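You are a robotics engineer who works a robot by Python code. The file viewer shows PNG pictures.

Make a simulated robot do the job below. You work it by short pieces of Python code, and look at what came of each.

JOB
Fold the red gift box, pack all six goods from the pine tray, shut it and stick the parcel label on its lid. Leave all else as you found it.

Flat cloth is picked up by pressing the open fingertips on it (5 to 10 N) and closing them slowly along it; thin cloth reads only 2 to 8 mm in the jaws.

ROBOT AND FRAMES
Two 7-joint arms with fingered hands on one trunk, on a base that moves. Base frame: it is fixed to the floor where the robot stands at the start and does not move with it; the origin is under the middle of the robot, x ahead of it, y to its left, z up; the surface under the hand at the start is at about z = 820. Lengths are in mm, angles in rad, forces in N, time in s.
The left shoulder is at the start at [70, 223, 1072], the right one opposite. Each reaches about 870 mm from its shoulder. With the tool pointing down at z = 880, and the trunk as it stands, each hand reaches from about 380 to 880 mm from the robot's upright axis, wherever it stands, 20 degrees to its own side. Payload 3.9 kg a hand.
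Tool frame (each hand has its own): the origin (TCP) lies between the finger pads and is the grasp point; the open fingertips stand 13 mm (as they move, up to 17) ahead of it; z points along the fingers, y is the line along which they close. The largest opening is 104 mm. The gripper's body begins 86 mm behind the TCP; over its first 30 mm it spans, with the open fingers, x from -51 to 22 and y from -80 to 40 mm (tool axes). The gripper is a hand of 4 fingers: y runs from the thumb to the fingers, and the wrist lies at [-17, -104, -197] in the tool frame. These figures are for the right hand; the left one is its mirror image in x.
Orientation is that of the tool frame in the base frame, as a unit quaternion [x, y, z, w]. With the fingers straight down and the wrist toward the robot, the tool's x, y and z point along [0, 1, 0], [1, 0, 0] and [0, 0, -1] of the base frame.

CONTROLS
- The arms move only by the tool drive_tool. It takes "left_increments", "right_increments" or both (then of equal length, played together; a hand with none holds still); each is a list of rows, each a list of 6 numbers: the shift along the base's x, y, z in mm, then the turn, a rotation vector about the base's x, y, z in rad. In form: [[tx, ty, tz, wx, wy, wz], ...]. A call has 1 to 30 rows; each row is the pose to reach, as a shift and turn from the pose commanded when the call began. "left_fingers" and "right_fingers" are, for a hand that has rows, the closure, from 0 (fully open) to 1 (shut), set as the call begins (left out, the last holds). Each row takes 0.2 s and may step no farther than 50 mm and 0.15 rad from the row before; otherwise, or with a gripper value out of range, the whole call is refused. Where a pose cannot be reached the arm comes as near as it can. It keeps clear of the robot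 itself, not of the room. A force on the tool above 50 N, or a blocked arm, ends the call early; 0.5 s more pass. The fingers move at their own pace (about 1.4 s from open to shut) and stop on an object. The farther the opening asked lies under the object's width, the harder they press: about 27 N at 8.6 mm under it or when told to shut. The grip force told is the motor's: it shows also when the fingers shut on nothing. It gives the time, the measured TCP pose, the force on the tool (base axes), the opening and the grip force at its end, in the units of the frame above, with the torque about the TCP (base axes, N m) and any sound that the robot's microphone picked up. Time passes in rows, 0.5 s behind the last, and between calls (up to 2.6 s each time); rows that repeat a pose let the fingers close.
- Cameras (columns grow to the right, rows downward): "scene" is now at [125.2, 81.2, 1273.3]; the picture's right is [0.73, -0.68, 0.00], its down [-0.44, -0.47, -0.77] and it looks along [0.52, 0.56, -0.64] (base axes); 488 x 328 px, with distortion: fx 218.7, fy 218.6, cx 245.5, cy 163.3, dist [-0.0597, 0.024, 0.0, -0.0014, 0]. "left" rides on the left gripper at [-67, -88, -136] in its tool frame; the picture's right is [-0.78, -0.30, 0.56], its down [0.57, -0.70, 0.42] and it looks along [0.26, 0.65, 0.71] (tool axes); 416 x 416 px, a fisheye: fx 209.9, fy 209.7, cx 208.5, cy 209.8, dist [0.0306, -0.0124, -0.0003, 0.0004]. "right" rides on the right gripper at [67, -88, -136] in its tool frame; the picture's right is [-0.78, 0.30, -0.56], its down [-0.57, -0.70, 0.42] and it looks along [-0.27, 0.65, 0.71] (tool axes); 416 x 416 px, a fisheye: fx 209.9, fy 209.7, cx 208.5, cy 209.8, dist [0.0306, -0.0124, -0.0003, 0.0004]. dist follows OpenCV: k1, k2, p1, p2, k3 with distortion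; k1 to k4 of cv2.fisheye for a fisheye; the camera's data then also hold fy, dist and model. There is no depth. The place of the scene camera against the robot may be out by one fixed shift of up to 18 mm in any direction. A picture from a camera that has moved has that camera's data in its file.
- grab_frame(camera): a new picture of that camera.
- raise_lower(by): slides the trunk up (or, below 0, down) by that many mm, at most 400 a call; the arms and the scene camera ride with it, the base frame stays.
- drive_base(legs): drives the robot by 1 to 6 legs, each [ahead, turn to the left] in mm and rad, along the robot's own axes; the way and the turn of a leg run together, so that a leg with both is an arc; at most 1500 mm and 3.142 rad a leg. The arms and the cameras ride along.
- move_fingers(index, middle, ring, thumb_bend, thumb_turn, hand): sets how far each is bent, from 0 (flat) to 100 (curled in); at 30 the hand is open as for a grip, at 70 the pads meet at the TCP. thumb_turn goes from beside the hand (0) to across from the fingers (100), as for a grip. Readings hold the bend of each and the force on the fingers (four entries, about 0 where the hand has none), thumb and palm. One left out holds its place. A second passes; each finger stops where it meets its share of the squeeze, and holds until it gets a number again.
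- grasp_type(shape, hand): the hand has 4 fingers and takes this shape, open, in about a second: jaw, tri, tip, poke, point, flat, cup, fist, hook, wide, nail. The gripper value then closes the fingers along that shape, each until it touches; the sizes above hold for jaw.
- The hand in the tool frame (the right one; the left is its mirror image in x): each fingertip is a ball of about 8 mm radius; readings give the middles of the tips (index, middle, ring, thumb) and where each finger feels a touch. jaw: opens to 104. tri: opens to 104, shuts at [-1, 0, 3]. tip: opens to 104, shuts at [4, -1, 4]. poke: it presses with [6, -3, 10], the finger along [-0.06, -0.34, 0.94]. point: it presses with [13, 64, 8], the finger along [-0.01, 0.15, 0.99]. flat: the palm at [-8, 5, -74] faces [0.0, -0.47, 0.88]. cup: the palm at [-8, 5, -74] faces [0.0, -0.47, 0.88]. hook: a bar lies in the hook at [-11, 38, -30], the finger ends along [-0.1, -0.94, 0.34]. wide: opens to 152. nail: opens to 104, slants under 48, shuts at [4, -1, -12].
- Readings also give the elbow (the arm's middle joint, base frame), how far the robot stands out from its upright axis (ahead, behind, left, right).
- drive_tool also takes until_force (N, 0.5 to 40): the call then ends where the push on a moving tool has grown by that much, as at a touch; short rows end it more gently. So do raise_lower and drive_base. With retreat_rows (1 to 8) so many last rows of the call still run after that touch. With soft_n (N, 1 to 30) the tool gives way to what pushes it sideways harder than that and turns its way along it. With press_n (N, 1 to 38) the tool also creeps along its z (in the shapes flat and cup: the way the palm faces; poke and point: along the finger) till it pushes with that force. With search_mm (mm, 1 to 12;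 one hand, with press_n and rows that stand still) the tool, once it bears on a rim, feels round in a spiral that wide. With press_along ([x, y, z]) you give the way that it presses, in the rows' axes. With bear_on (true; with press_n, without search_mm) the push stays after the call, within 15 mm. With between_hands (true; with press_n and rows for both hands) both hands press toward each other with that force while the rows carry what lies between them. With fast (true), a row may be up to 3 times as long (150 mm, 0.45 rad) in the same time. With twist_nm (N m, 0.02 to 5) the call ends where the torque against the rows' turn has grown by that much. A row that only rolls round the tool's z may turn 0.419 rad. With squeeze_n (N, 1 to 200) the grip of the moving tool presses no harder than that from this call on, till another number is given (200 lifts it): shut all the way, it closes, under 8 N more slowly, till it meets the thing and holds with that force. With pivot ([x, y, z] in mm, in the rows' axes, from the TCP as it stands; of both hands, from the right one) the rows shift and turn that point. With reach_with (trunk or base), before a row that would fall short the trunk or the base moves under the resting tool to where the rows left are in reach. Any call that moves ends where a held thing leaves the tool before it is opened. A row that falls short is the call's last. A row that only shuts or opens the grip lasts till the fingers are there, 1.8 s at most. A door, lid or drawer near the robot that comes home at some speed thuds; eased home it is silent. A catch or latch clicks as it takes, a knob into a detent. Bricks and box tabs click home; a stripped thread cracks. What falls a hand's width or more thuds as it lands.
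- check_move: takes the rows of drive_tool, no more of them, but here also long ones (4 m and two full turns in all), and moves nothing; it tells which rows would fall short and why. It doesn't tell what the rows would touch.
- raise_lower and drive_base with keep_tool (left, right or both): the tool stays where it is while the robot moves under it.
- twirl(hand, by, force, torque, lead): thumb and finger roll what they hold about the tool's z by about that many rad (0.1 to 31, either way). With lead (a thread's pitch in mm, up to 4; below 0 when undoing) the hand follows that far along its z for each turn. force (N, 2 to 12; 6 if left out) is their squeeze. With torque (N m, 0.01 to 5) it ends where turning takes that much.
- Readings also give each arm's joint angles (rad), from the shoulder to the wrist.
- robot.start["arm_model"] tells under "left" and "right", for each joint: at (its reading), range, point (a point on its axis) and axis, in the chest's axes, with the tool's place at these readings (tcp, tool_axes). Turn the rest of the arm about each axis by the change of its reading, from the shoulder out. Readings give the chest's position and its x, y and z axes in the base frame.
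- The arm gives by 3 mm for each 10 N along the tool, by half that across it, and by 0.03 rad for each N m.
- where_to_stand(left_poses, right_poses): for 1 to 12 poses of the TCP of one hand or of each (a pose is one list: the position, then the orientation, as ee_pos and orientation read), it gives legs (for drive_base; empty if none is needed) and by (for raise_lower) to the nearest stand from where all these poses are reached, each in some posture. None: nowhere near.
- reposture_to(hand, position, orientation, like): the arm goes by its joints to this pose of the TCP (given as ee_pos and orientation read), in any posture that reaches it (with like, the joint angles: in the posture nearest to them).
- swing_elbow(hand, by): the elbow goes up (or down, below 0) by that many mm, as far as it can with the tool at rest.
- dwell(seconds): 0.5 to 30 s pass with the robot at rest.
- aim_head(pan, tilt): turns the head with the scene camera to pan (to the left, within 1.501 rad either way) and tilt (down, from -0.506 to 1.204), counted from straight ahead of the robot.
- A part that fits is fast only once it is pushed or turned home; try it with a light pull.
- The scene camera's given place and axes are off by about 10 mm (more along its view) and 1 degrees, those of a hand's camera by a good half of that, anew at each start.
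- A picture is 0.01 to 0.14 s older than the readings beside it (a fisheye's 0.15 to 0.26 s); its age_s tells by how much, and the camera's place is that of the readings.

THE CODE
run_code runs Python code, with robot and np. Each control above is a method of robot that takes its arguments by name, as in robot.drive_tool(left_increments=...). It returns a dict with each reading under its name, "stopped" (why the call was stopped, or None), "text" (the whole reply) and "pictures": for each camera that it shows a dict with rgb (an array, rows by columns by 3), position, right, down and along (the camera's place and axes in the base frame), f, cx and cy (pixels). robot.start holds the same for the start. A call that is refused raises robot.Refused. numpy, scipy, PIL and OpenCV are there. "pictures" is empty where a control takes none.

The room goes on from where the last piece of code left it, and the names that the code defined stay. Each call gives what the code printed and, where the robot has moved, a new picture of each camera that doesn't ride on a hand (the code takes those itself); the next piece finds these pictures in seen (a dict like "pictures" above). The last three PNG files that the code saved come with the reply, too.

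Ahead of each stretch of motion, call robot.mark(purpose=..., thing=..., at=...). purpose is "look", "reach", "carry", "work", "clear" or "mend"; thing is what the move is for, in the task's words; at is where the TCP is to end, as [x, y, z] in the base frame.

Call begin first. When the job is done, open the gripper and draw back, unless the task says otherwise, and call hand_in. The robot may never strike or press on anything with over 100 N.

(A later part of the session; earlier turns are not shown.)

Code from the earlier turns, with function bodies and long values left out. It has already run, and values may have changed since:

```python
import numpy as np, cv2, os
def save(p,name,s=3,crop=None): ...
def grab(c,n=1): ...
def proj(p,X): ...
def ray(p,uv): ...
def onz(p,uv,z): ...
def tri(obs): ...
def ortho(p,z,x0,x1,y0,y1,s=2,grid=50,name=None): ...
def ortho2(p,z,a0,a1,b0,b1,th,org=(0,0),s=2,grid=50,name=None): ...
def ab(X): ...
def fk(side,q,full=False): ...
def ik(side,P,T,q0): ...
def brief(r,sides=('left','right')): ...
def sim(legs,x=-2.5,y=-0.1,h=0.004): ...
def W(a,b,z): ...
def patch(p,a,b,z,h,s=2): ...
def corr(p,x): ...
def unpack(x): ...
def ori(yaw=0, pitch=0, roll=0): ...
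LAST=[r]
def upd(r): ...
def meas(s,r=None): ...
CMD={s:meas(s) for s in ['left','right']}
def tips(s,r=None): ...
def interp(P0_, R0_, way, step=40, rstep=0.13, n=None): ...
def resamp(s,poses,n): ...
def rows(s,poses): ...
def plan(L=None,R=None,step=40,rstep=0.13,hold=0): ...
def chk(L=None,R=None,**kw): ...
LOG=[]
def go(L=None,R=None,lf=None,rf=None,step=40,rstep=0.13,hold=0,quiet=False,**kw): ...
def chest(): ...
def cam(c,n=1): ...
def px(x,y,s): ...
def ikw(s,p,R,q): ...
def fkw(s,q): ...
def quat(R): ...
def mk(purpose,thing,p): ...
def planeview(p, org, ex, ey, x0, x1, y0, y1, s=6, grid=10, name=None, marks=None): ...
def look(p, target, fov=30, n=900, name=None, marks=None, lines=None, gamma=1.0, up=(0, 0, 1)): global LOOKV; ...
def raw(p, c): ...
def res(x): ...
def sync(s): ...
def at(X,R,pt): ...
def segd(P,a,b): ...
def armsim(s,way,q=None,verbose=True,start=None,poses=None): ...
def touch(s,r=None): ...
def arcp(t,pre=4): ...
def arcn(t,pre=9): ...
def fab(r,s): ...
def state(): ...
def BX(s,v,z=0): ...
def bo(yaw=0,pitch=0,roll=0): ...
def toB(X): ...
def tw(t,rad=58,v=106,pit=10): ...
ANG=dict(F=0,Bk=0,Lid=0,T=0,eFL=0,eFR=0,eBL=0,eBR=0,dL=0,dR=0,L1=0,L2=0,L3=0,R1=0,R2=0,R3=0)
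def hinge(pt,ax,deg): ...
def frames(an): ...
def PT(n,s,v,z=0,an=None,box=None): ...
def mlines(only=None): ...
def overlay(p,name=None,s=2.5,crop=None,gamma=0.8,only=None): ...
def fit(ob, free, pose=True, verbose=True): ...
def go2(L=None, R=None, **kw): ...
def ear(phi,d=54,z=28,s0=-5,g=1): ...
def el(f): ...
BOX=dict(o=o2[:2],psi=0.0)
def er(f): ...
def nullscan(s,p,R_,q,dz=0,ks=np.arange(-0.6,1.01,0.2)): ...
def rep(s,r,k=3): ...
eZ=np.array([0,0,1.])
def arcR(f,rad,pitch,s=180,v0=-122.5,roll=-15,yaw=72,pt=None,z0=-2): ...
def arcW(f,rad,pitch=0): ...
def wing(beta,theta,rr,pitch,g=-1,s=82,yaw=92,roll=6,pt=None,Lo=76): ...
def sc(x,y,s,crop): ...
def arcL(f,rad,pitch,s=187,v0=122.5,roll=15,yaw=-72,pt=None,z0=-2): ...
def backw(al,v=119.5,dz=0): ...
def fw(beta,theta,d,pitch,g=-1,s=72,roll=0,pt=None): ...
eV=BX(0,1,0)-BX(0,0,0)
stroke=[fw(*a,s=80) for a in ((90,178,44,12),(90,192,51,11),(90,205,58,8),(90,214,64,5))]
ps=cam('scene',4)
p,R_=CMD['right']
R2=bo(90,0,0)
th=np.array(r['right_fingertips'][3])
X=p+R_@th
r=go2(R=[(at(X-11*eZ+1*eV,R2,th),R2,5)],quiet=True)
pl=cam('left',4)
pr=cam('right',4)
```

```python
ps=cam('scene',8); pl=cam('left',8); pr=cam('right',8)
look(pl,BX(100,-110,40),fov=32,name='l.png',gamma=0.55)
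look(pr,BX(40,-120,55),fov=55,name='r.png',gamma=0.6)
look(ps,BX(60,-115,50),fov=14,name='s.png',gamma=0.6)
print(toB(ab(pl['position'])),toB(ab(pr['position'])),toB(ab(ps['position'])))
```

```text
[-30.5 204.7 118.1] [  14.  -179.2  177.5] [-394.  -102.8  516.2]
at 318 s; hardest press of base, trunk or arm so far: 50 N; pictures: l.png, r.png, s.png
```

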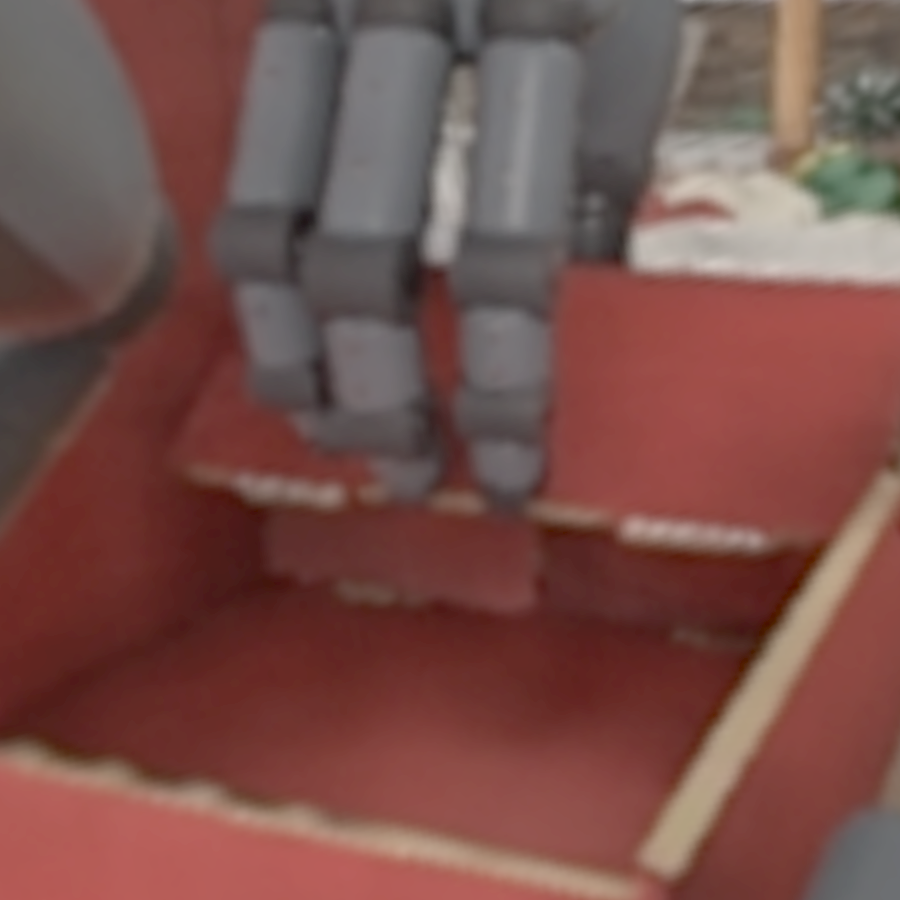

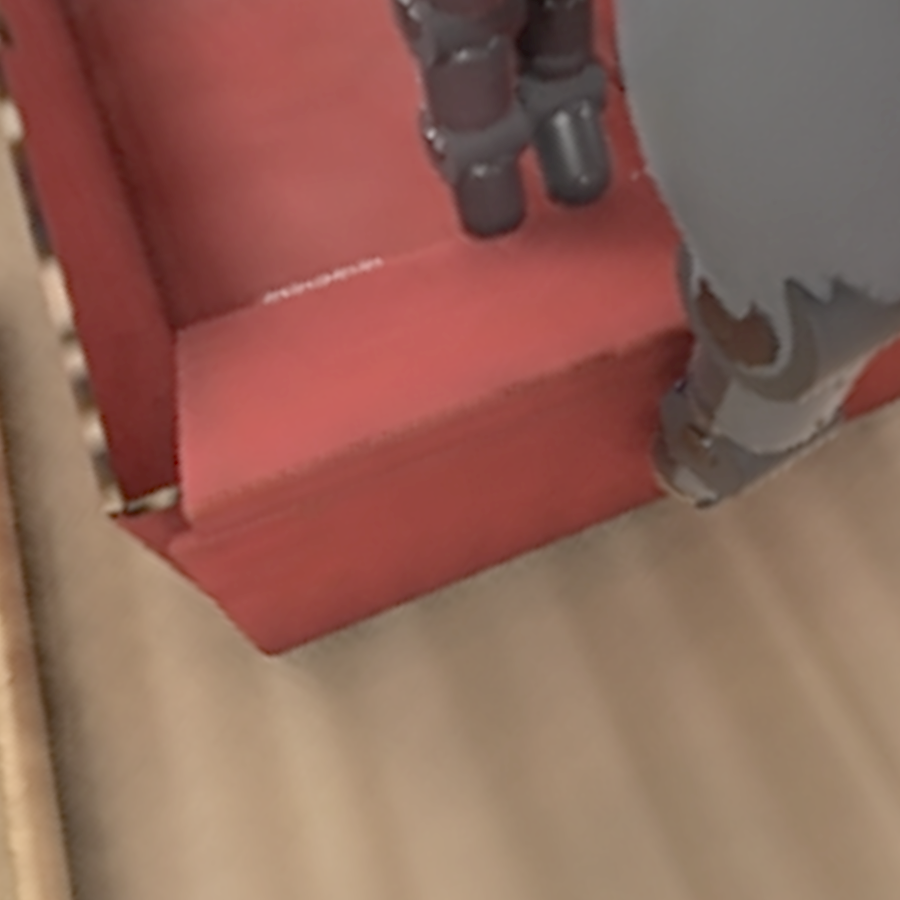

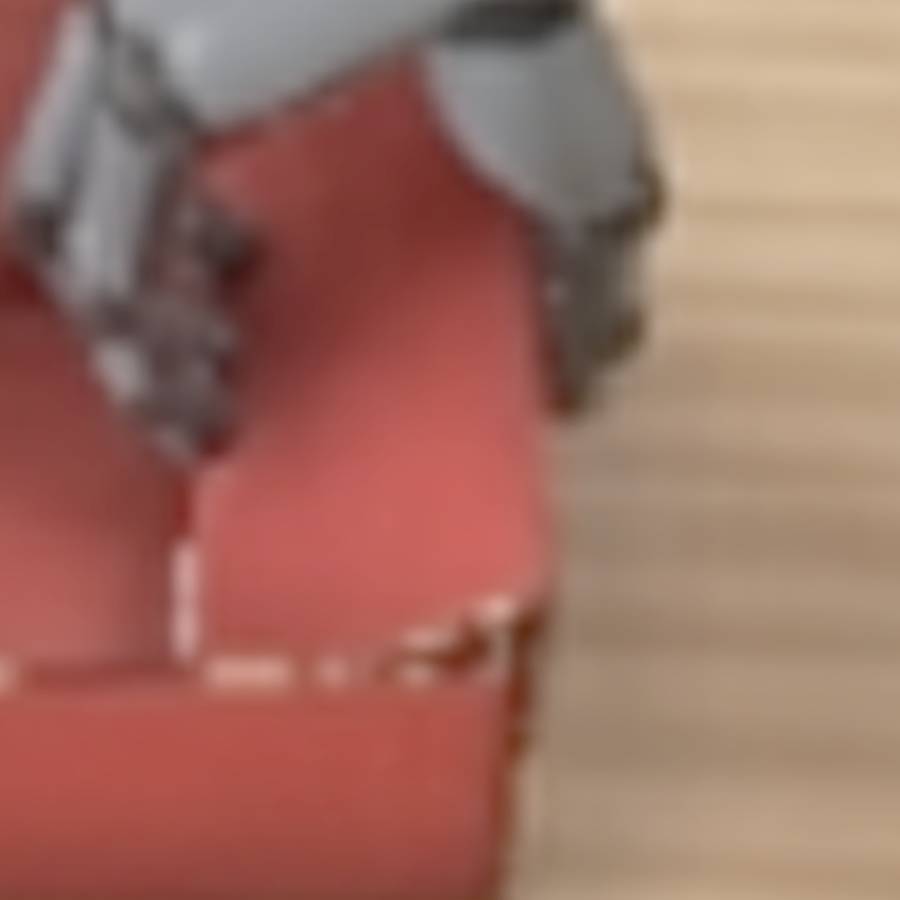

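```python
look(pl,BX(100,-110,40),fov=32); VL=dict(LOOKV)
look(pr,BX(40,-120,55),fov=55); VR=dict(LOOKV)
look(ps,BX(60,-115,50),fov=14); VS=dict(LOOKV)
U=lambda x,y:np.array([x,y],float)
print('BR ear tip',toB(ab(onz(VL,U(535,612),823.5))),'slot',toB(ab(onz(VL,U(340,592),822.5))),'front slot',toB(ab(onz(VL,U(675,635),822.5))),'corner',toB(ab(onz(VL,U(268,578),822.5))))
print('outer bottom',toB(ab(onz(VR,U(270,655),820))),toB(ab(onz(VR,U(660,497),820))))
def tri2(p1,u1,p2,u2):
    d1=ray(p1,u1); d2=ray(p2,u2); A=np.c_[d1,-d2]; t=np.linalg.lstsq(A,p2['position']-p1['position'],rcond=None)[0]
    X1=p1['position']+t[0]*d1; X2=p2['position']+t[1]*d2; return toB(ab((X1+X2)/2)),round(np.linalg.norm(X1-X2),1)
print('knee front top',tri2(VR,U(190,518),VS,U(535,590)))
print('front wall top right',tri2(VR,U(112,515),VS,U(505,680)))
print('tab front end',tri2(VR,U(265,298),VL,U(765,543)),'tab back end',tri2(VR,U(382,261),VL,U(622,527)))
print('tab back end',tri2(VS,U(185,543),VL,U(622,527)))
ANG.update(R1=84,R2=20,R3=110,eBR=100,F=84,Bk=89)
overlay(ps,'s.png',5,crop=(90,70,310,230)); overlay(pr,'r.png',2.4); overlay(pl,'l.png',2.4)
```

```text
BR ear tip [  83.1 -120.5    1. ] slot [ 132.6 -119.3    0. ] front slot [  50.1 -120.2    0. ] corner [ 154.1 -122.5    0. ]
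outer bottom [  -1.7 -121.4   -2.5] [  91.3 -122.7   -2.5]
knee front top (array([   1.4, -126.9,   77.7]), np.float64(0.5))
front wall top right (array([  -9.8, -120.2,   70.3]), np.float64(4.2))
tab front end (array([ 22.2, -66.5,  39.2]), np.float64(2.5)) tab back end (array([ 47.9, -66.9,  39.2]), np.float64(0.7))
tab back end (array([ 48.2, -67.7,  39.2]), np.float64(1.0))
at 318 s; hardest press of base, trunk or arm so far: 50 N; pictures: s.png, r.png, l.png
```

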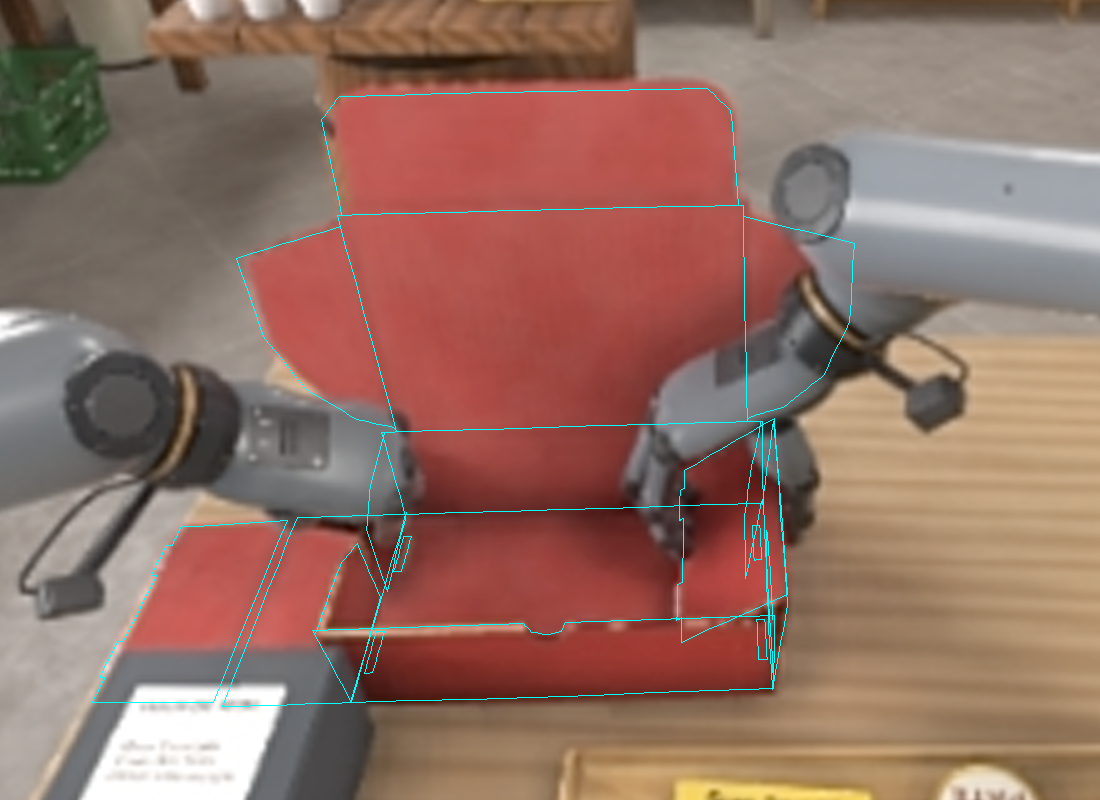

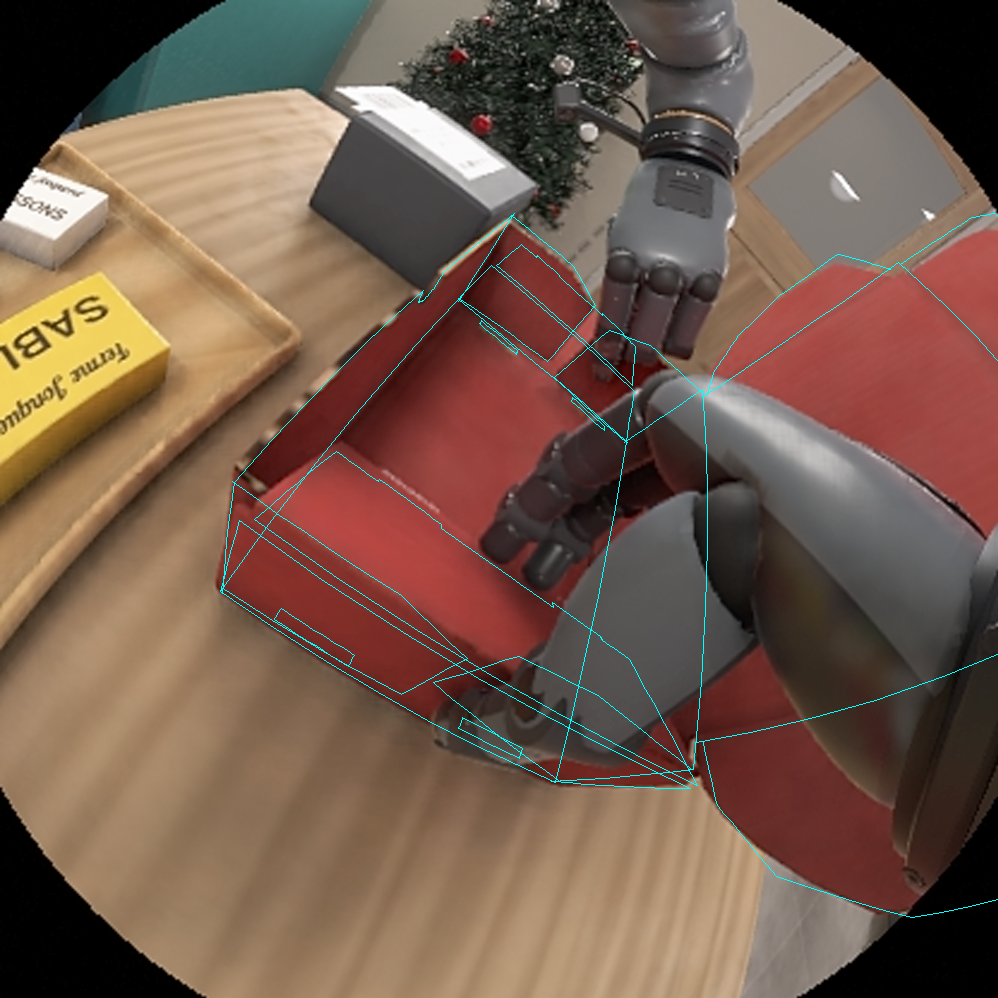

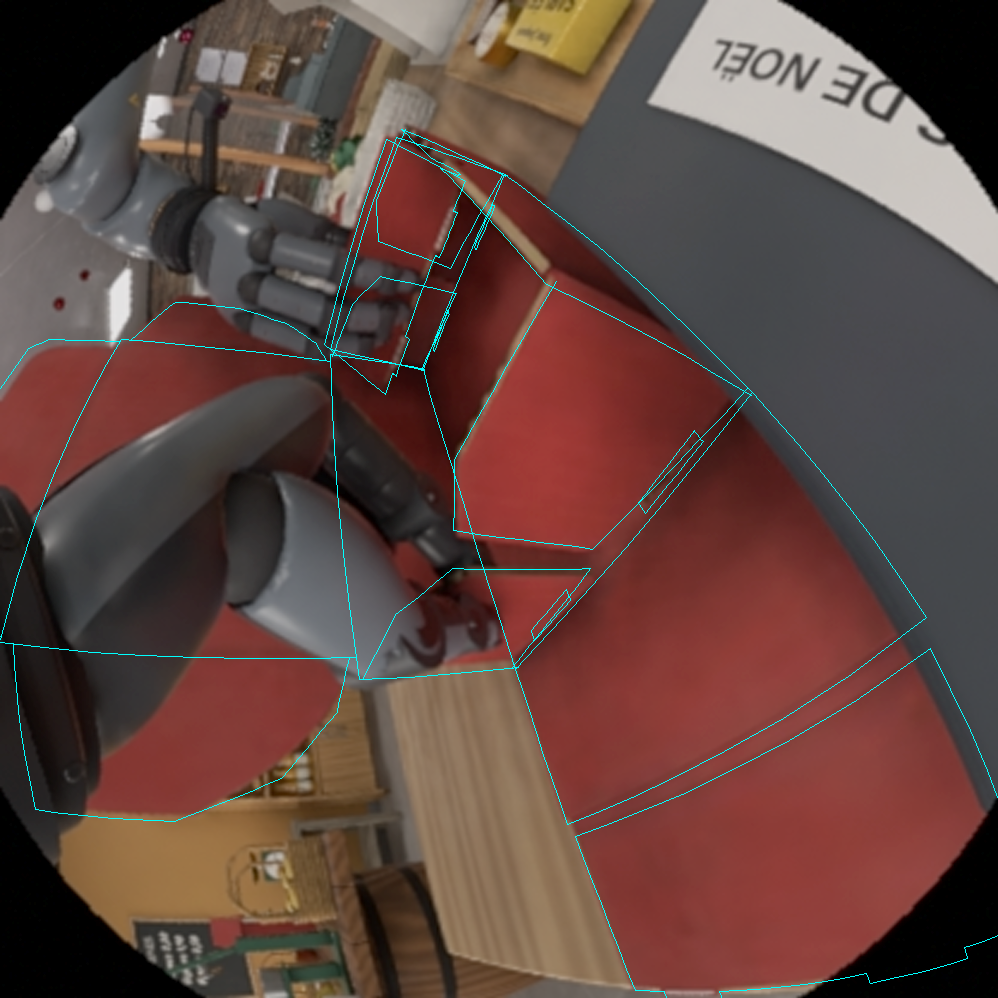

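```python
mk('mend','right side wall of the gift box: set it upright',CMD['right'][0]+17*eZ+7*eV)
p,R_=CMD['right']
r=go2(R=[(p+14*eZ+1*eV,R_,7),(p+18*eZ+7*eV,R_,3)],hold=1,quiet=True); rep('right',r,1); print(toB(tips('right')),r['right_bend']); rep('left',r)
ps=cam('scene',6); pl=cam('left',6); pr=cam('right',6)
look(pl,BX(100,-110,40),fov=32,name='l.png',gamma=0.55); VL=dict(LOOKV)
look(pr,BX(40,-120,55),fov=55,name='r.png',gamma=0.6); VR=dict(LOOKV)
look(ps,BX(60,-115,50),fov=14,name='s.png',gamma=0.6); VS=dict(LOOKV)
```

```text
319.7 None tip [ 90.4 -66.7  47.5] F [-3.4 -4.3 -0.1] touch [[8.4, 19.2, 9.8], [-11.0, 21.2, 10.6], [-35.3, 17.5, 7.9], [0.4, -36.0, 2.6]] ff [2.6, 2.4, 2.1, 0.1, 8.9, 0.0] []
[[  70.7  -68.2   49.1]
 [  90.4  -66.7   47.5]
 [ 110.1  -73.1   54.6]
 [  78.7 -133.8   50.5]] [57.0, 56.0, 62.0, 47.0, 99.0]
319.7 None tip [105.8 128.3  40.8] F [2.2 3.7 9.1] touch [[-5.4, -3.2, 4.4], None, None, [0.4, -5.5, 1.8]] ff [24.9, 0.1, 0.0, 0.0, 27.5, 0.0] []
at 320 s; hardest press of base, trunk or arm so far: 50 N; pictures: scene, l.png, r.png, s.png
```

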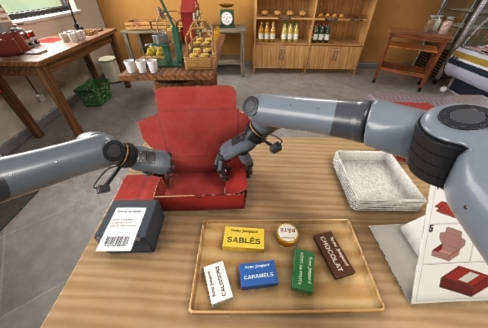

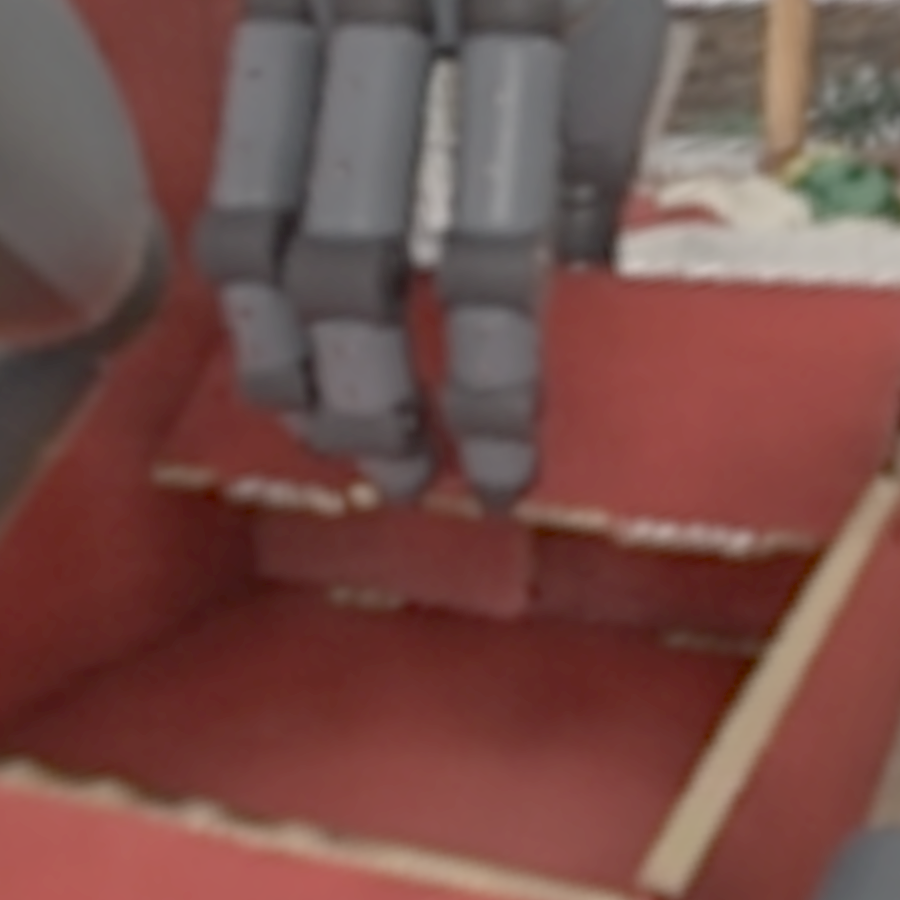

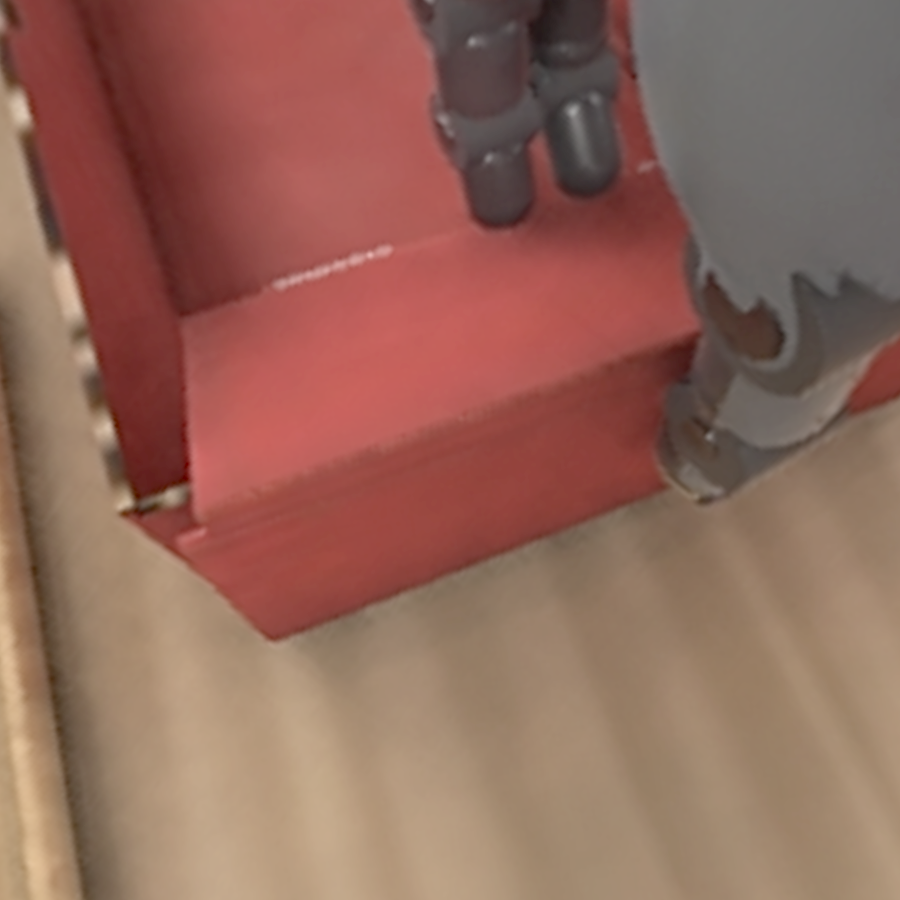

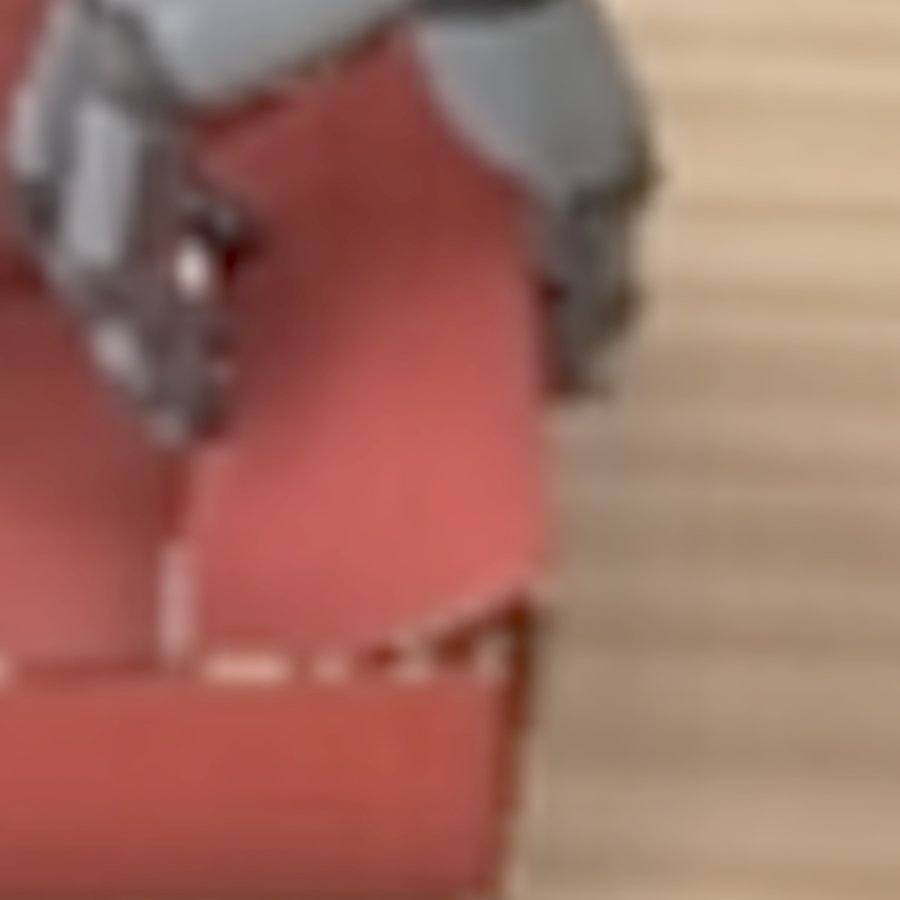

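```python
for nm,u,z in (('ear top near inner wall',U(185,492),70.5),('ear top at root',U(135,506),70),('outer top corner',U(178,540),73.5),('notch',U(207,530),75),('knee top',U(197,515),78),('outer bottom',U(277,640),-2)):
    print(nm,toB(ab(onz(VR,u,822.5+z))))
print('tab',tri2(VR,U(275,285),VL,U(752,543)),tri2(VR,U(390,250),VL,U(625,530)))
print('knee',tri2(VR,U(197,515),VS,U(530,580)))
print('inner wall back tip',toB(ab(onz(VL,U(155,470),822.5+39.5))))
print(toB(CMD['right'][0]),toB(meas('right')[0]))
print([ (l['t'],toB(ab(l['right_ee_pos'])),ab(l['right_ft_force'])) for l in LOG[-4:]])
look(pr,BX(2,-122,70),fov=18,name='r.png',gamma=0.6)
look(pr,BX(155,-125,70),fov=25,name='r2.png',gamma=0.6)
look(pl,BX(150,-100,60),fov=18,name='l.png',gamma=0.5)
```

```text
ear top near inner wall [   0.2 -118.8   70.5]
ear top at root [  -6.9 -117.9   70. ]
outer top corner [  -2.1 -126.7   73.5]
notch [   2.  -127.5   75. ]
knee top [   1.8 -126.4   78. ]
outer bottom [  -1.1 -122.1   -2. ]
tab (array([ 23.8, -65.1,  39.2]), np.float64(1.1)) (array([ 48. , -65.9,  39.1]), np.float64(2.1))
knee (array([   2.1, -126.6,   79.2]), np.float64(0.6))
inner wall back tip [151.5 -70.7  39.5]
[ 80.  -90.6  52.8] [ 79.6 -92.1  53.7]
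[(313.8, array([  80.4, -124. ,   98.4]), array([-0.4, -0.5,  1.8])), (315.9, array([ 80.4, -97.1,  51.6]), array([-0.6, -0.9,  3.7])), (318.2, array([ 79.5, -92.7,  49.7]), array([-4.1,  1.6, 23.9])), (319.7, array([ 79.6, -92.1,  53.7]), array([-3.2, -4.4, -0.1]))]
at 320 s; hardest press of base, trunk or arm so far: 50 N; pictures: r.png, r2.png, l.png
```

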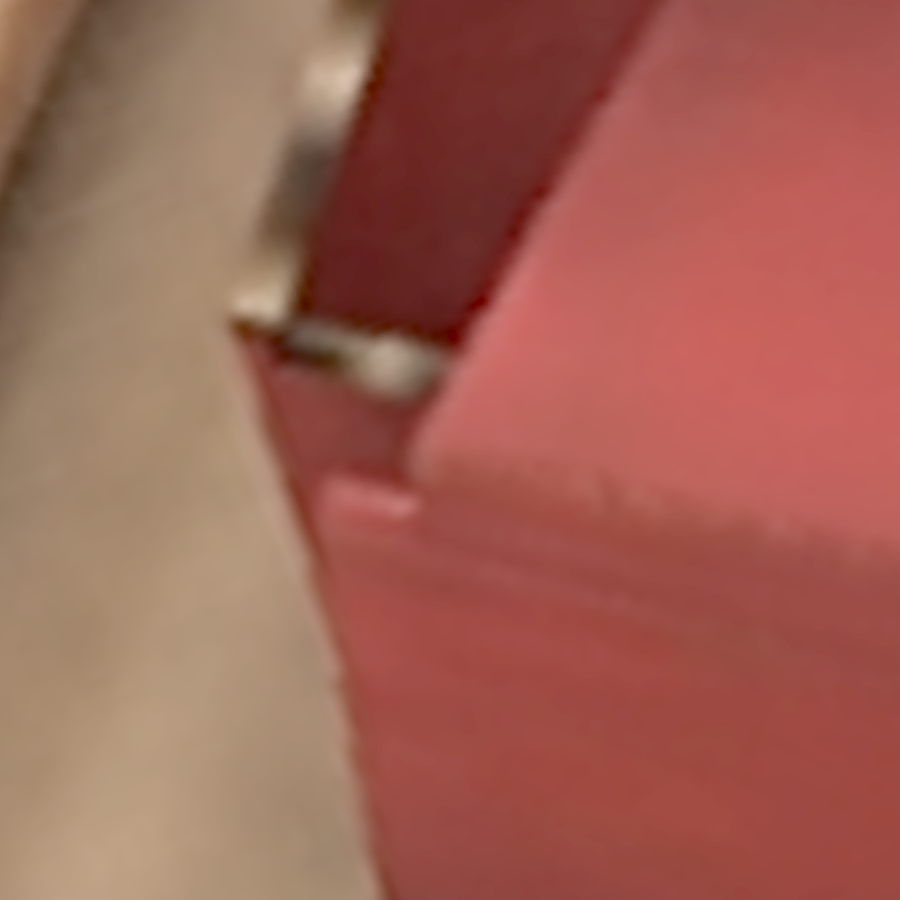

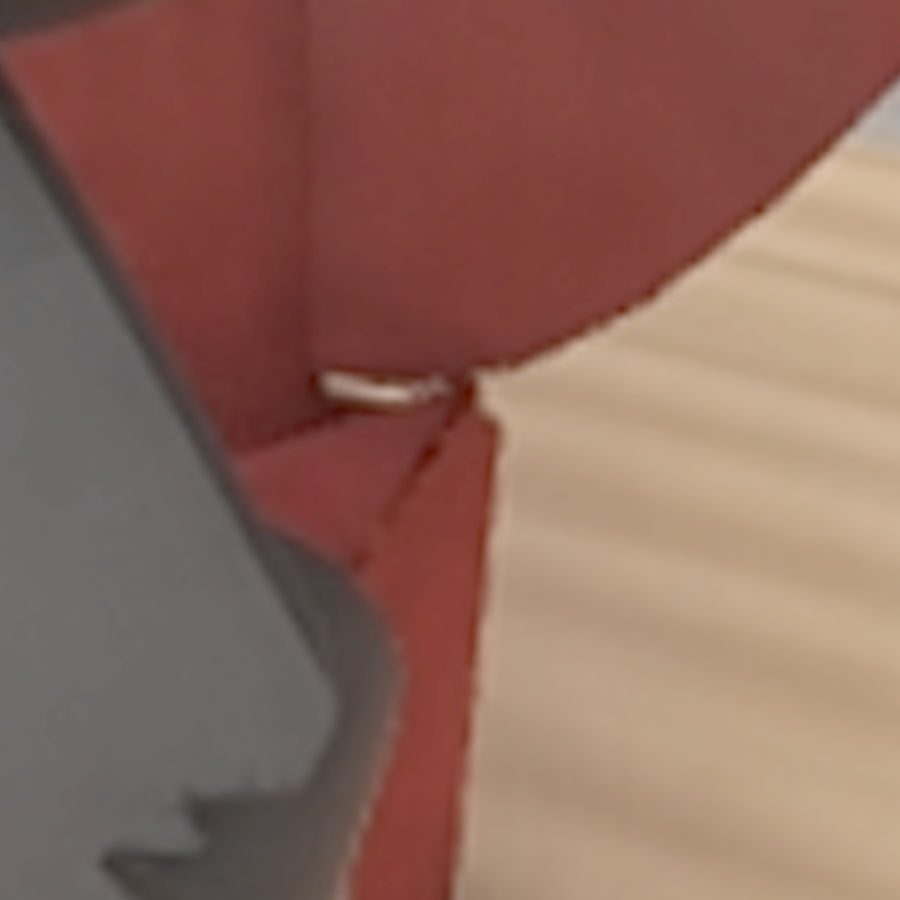

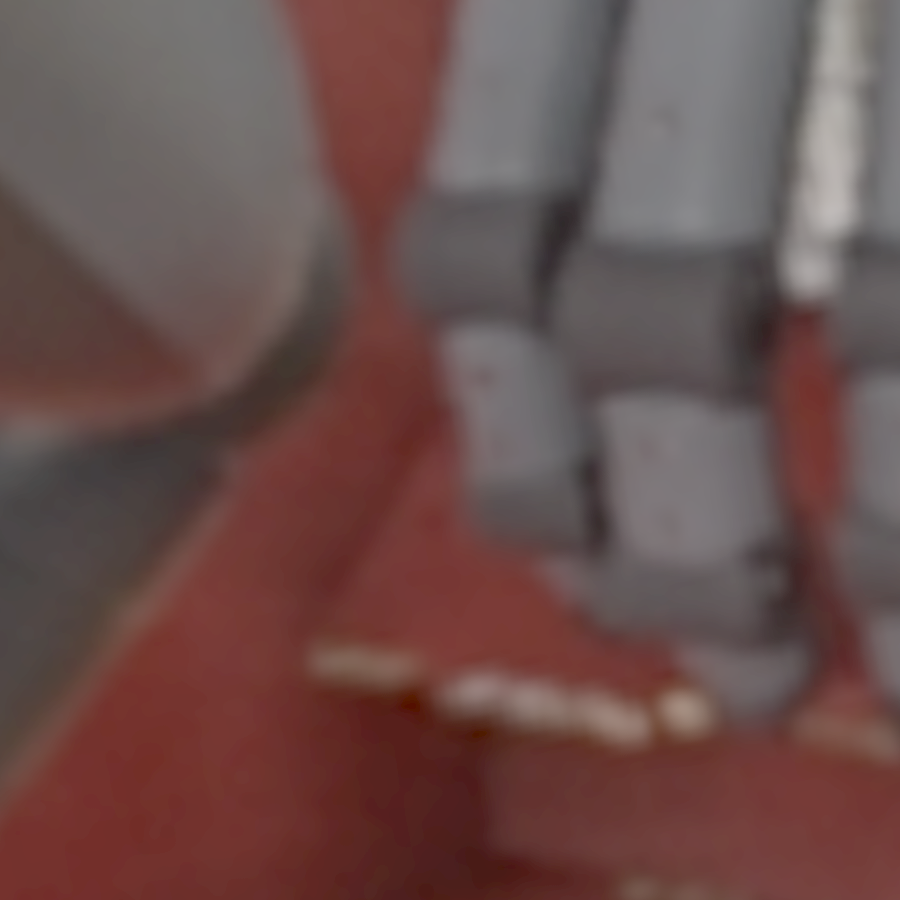

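```python
th0=np.array([0,-36.3,3.6]); R2=bo(90,15,0)
print(toB(CMD['right'][0]+CMD['right'][1]@th0))
r=go2(R=[(at(BX(80,-126.5,58),bo(90,8,0),th0),bo(90,8,0)),(at(BX(80,-125.5,66),R2,th0),R2)],hold=1,quiet=True); rep('right',r,1); print(toB(tips('right')),r['right_bend']); rep('left',r)
r=upd(robot.move_fingers(index=65,middle=65,ring=65,hand='right')); rep('right',r,1); print(toB(tips('right')),r['right_bend'])
ps=cam('scene',6); pl=cam('left',6); pr=cam('right',6)
look(pl,BX(100,-110,40),fov=32,name='l.png',gamma=0.55); VL=dict(LOOKV)
look(pr,BX(40,-120,55),fov=55,name='r.png',gamma=0.6); VR=dict(LOOKV)
look(ps,BX(60,-115,50),fov=14,name='s.png',gamma=0.6); VS=dict(LOOKV)
```

```text
[  80.  -126.9   49.2]
320.7 None tip [ 90.7 -69.2  79.6] F [-1.2 -4.2 -0.8] touch [[8.5, 10.8, 9.4], None, None, [1.0, -33.4, 4.9]] ff [0.4, 0.0, 0.0, 0.1, 4.7, 0.0] []
[[  71.8  -75.4   79.9]
 [  90.7  -69.2   79.6]
 [ 111.8  -77.4   85.3]
 [  79.7 -130.6   66.5]] [63.0, 58.0, 65.0, 49.0, 99.0]
320.7 None tip [105.9 128.7  38.8] F [0.6 3.6 8.6] touch [[-7.8, -3.2, 3.8], None, None, [-0.5, -5.7, 2.3]] ff [25.8, 0.0, 0.0, 0.1, 28.7, 0.1] []
321.7 None tip [ 90.9 -77.9  80.6] F [-0.7 -4.5 -0.4] touch [[8.0, 8.5, 9.6], [-10.0, 11.0, 12.0], None, [0.1, -34.3, 4.8]] ff [1.0, 0.7, 0.0, 0.1, 5.7, 0.0] []
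[[  72.2  -77.7   80.1]
 [  90.9  -77.9   80.6]
 [ 111.4  -77.    85.1]
 [  79.8 -130.5   67.4]] [65.0, 66.0, 65.0, 50.0, 99.0]
at 322 s; hardest press of base, trunk or arm so far: 50 N; pictures: scene, l.png, r.png, s.png
```

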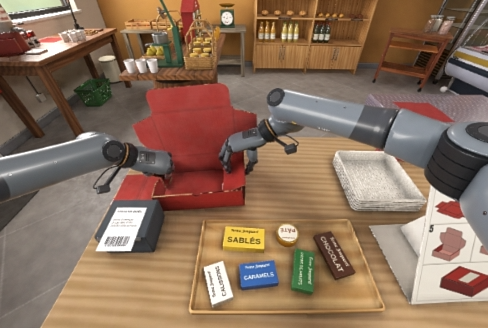

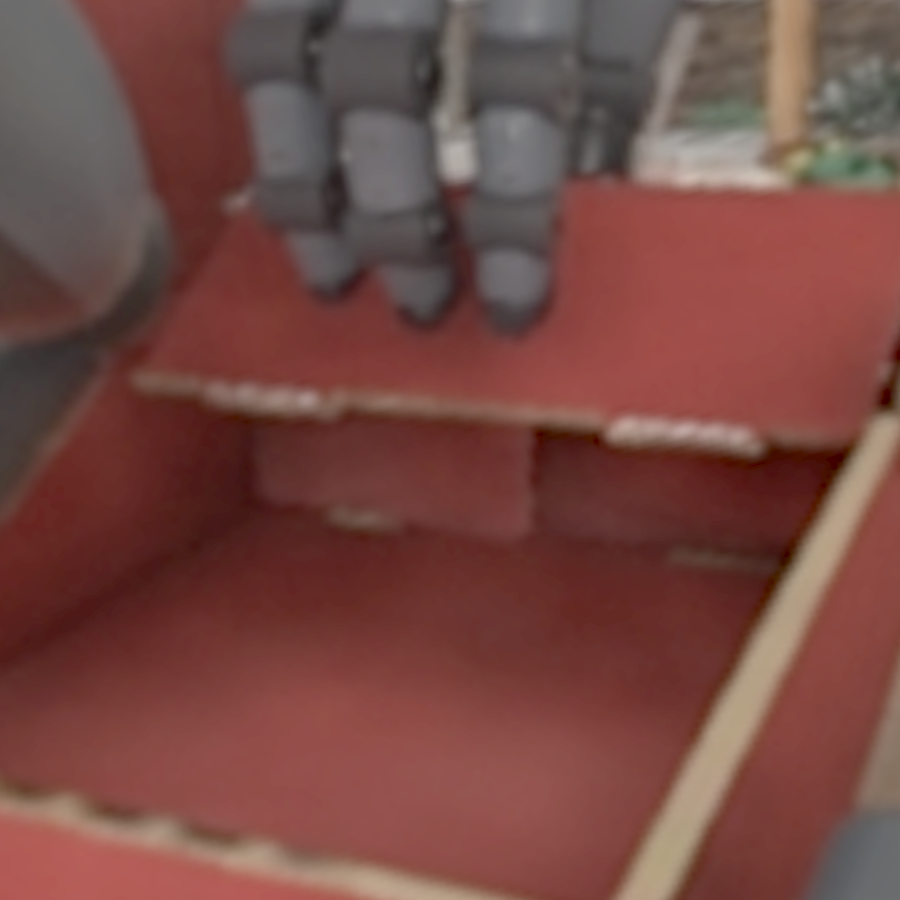

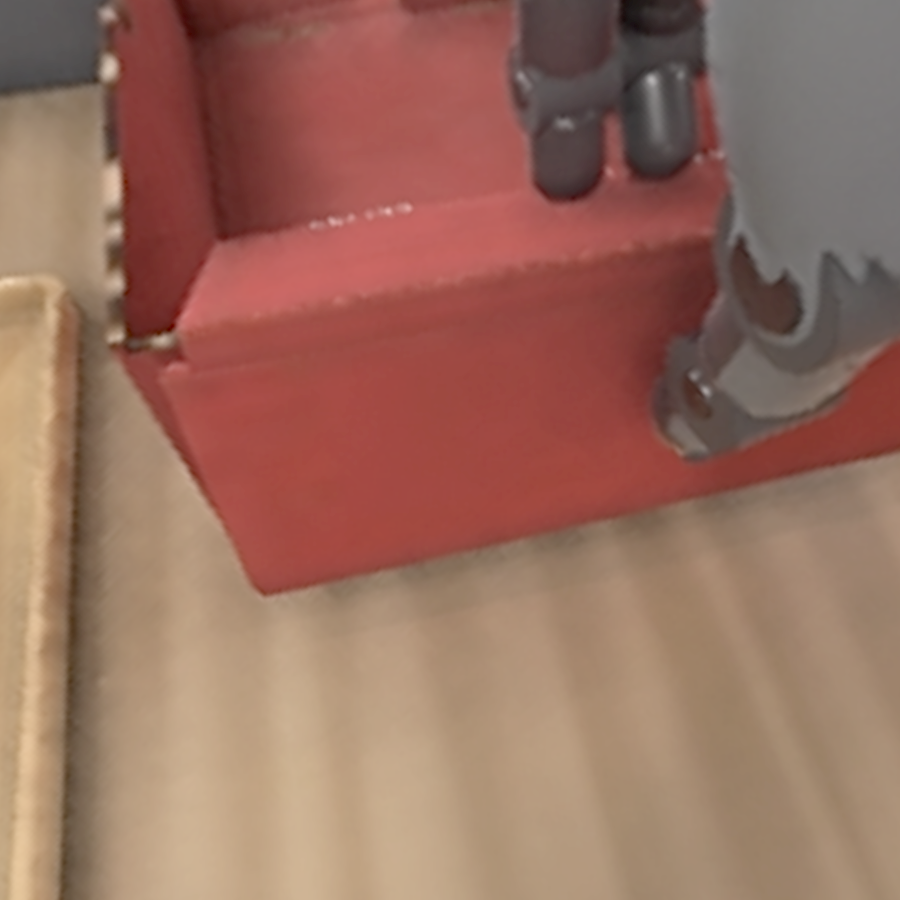

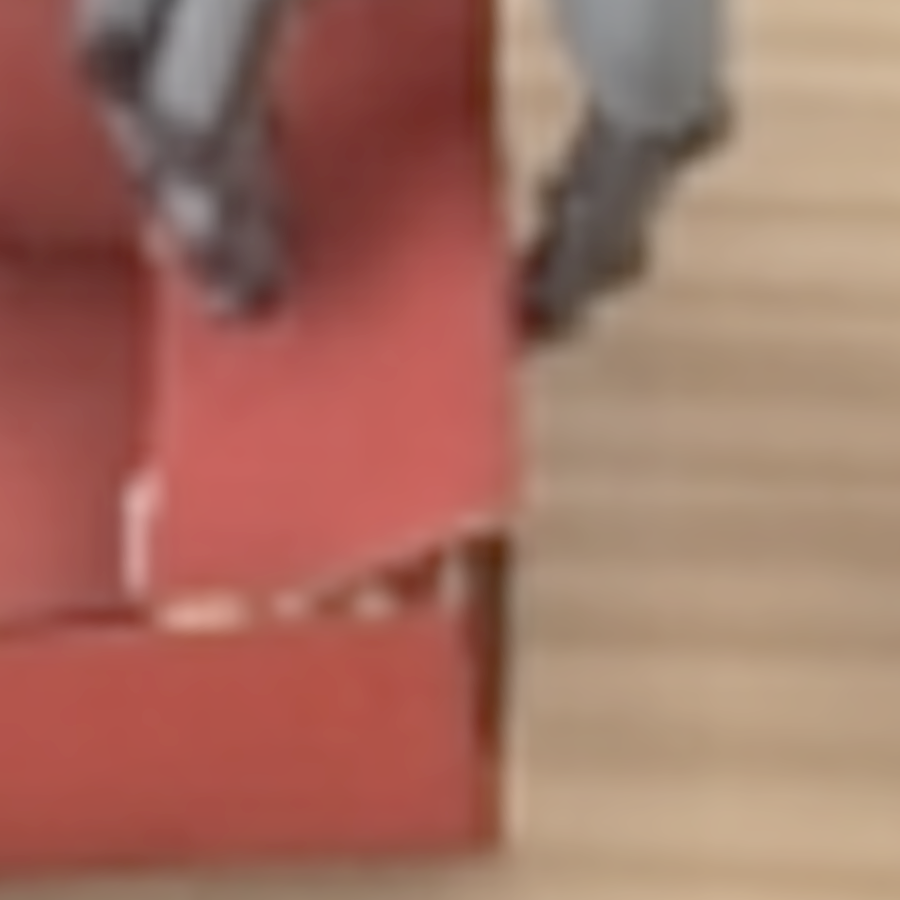

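```python
pr=cam('right',12); pl=cam('left',12)
look(pr,BX(155,-122,88),fov=16,name='r2.png',gamma=0.55); V2=dict(LOOKV)
look(pr,BX(0,-120,86),fov=16,name='r.png',gamma=0.6); V1=dict(LOOKV)
look(pl,BX(155,-115,85),fov=10,name='l.png',gamma=0.5)
print(toB(ab(pr['position'])))
```

```text
[  16.9 -206.4  184.2]
at 322 s; hardest press of base, trunk or arm so far: 50 N; pictures: r2.png, r.png, l.png
```

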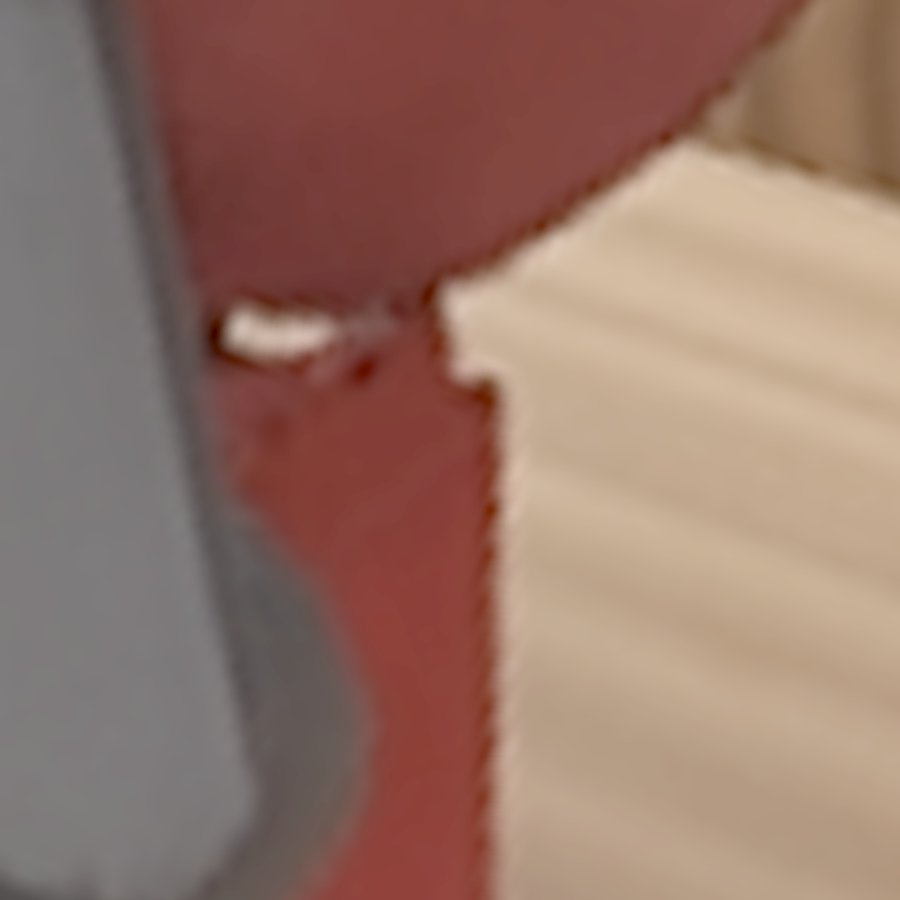

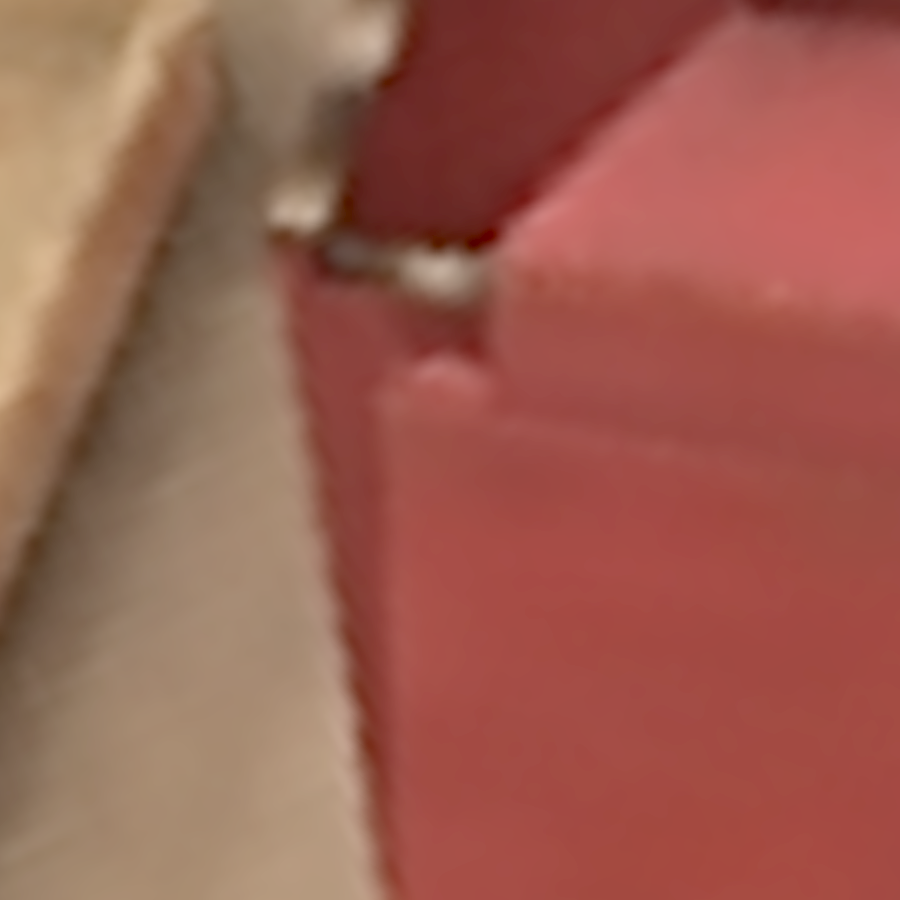

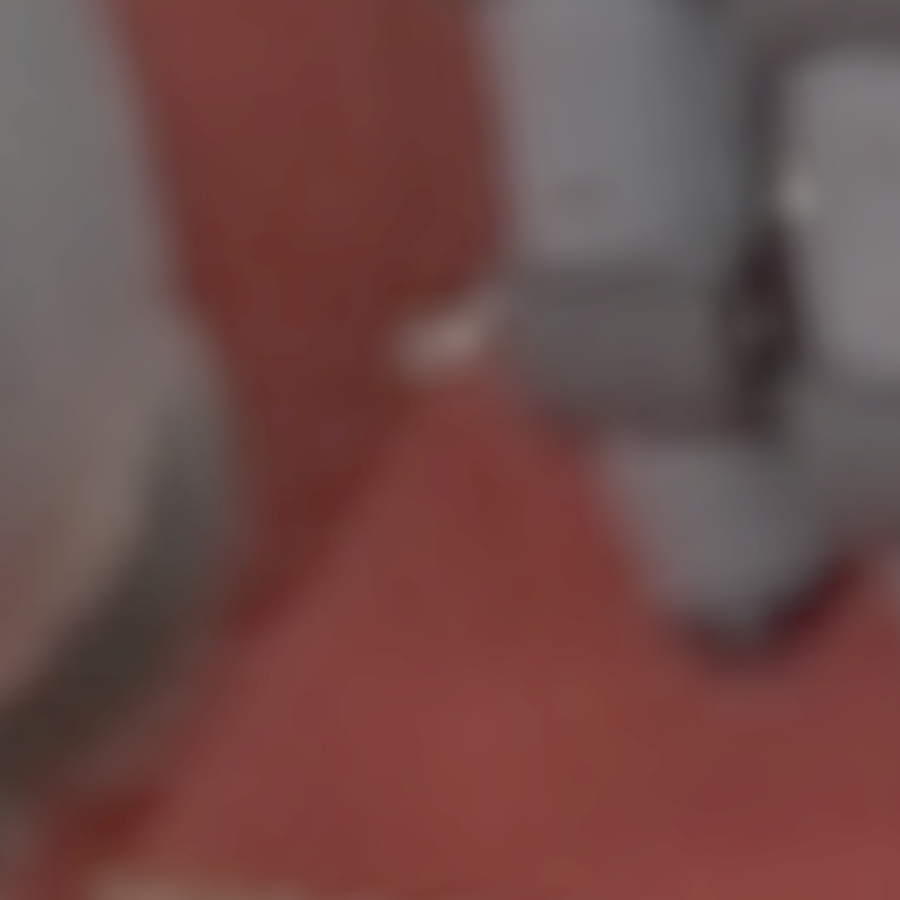

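```python
R2=bo(90,15,0)
r=go2(R=[(at(BX(80,-126,51),R2,th0),R2,8)],hold=1,quiet=True); rep('right',r,1); print(toB(tips('right')),r['right_bend']); rep('left',r)
ps=cam('scene',6); pr=cam('right',6)
look(pr,BX(155,-122,75),fov=16,name='r2.png',gamma=0.55); V2=dict(LOOKV)
look(pr,BX(0,-120,72),fov=16,name='r.png',gamma=0.6); V1=dict(LOOKV)
BOX['o']=np.array([594.,318.]); ANG.update(Bk=90,R1=87,R2=0,R3=120)
overlay(ps,'s.png',5,crop=(90,70,310,230))
```

```text
322.8 None tip [ 91.7 -75.4  62.6] F [-0.7 -5.8  0.6] touch [None, [-11.1, 16.4, 14.2], None, [0.4, -35.2, 4.0]] ff [0.0, 0.7, 0.0, 0.1, 6.3, 0.1] []
[[  72.4  -75.    65.7]
 [  91.7  -75.4   62.6]
 [ 112.2  -80.1   69. ]
 [  80.6 -133.6   51.2]] [62.0, 61.0, 65.0, 50.0, 99.0]
322.8 None tip [104.2 130.4  41.6] F [-0.2  2.3  9.2] touch [[-6.5, -2.9, 4.1], None, None, [-0.1, -5.8, 1.9]] ff [24.4, 0.1, 0.1, 0.0, 26.8, 0.0] []
at 323 s; hardest press of base, trunk or arm so far: 50 N; pictures: scene, r2.png, r.png, s.png
```

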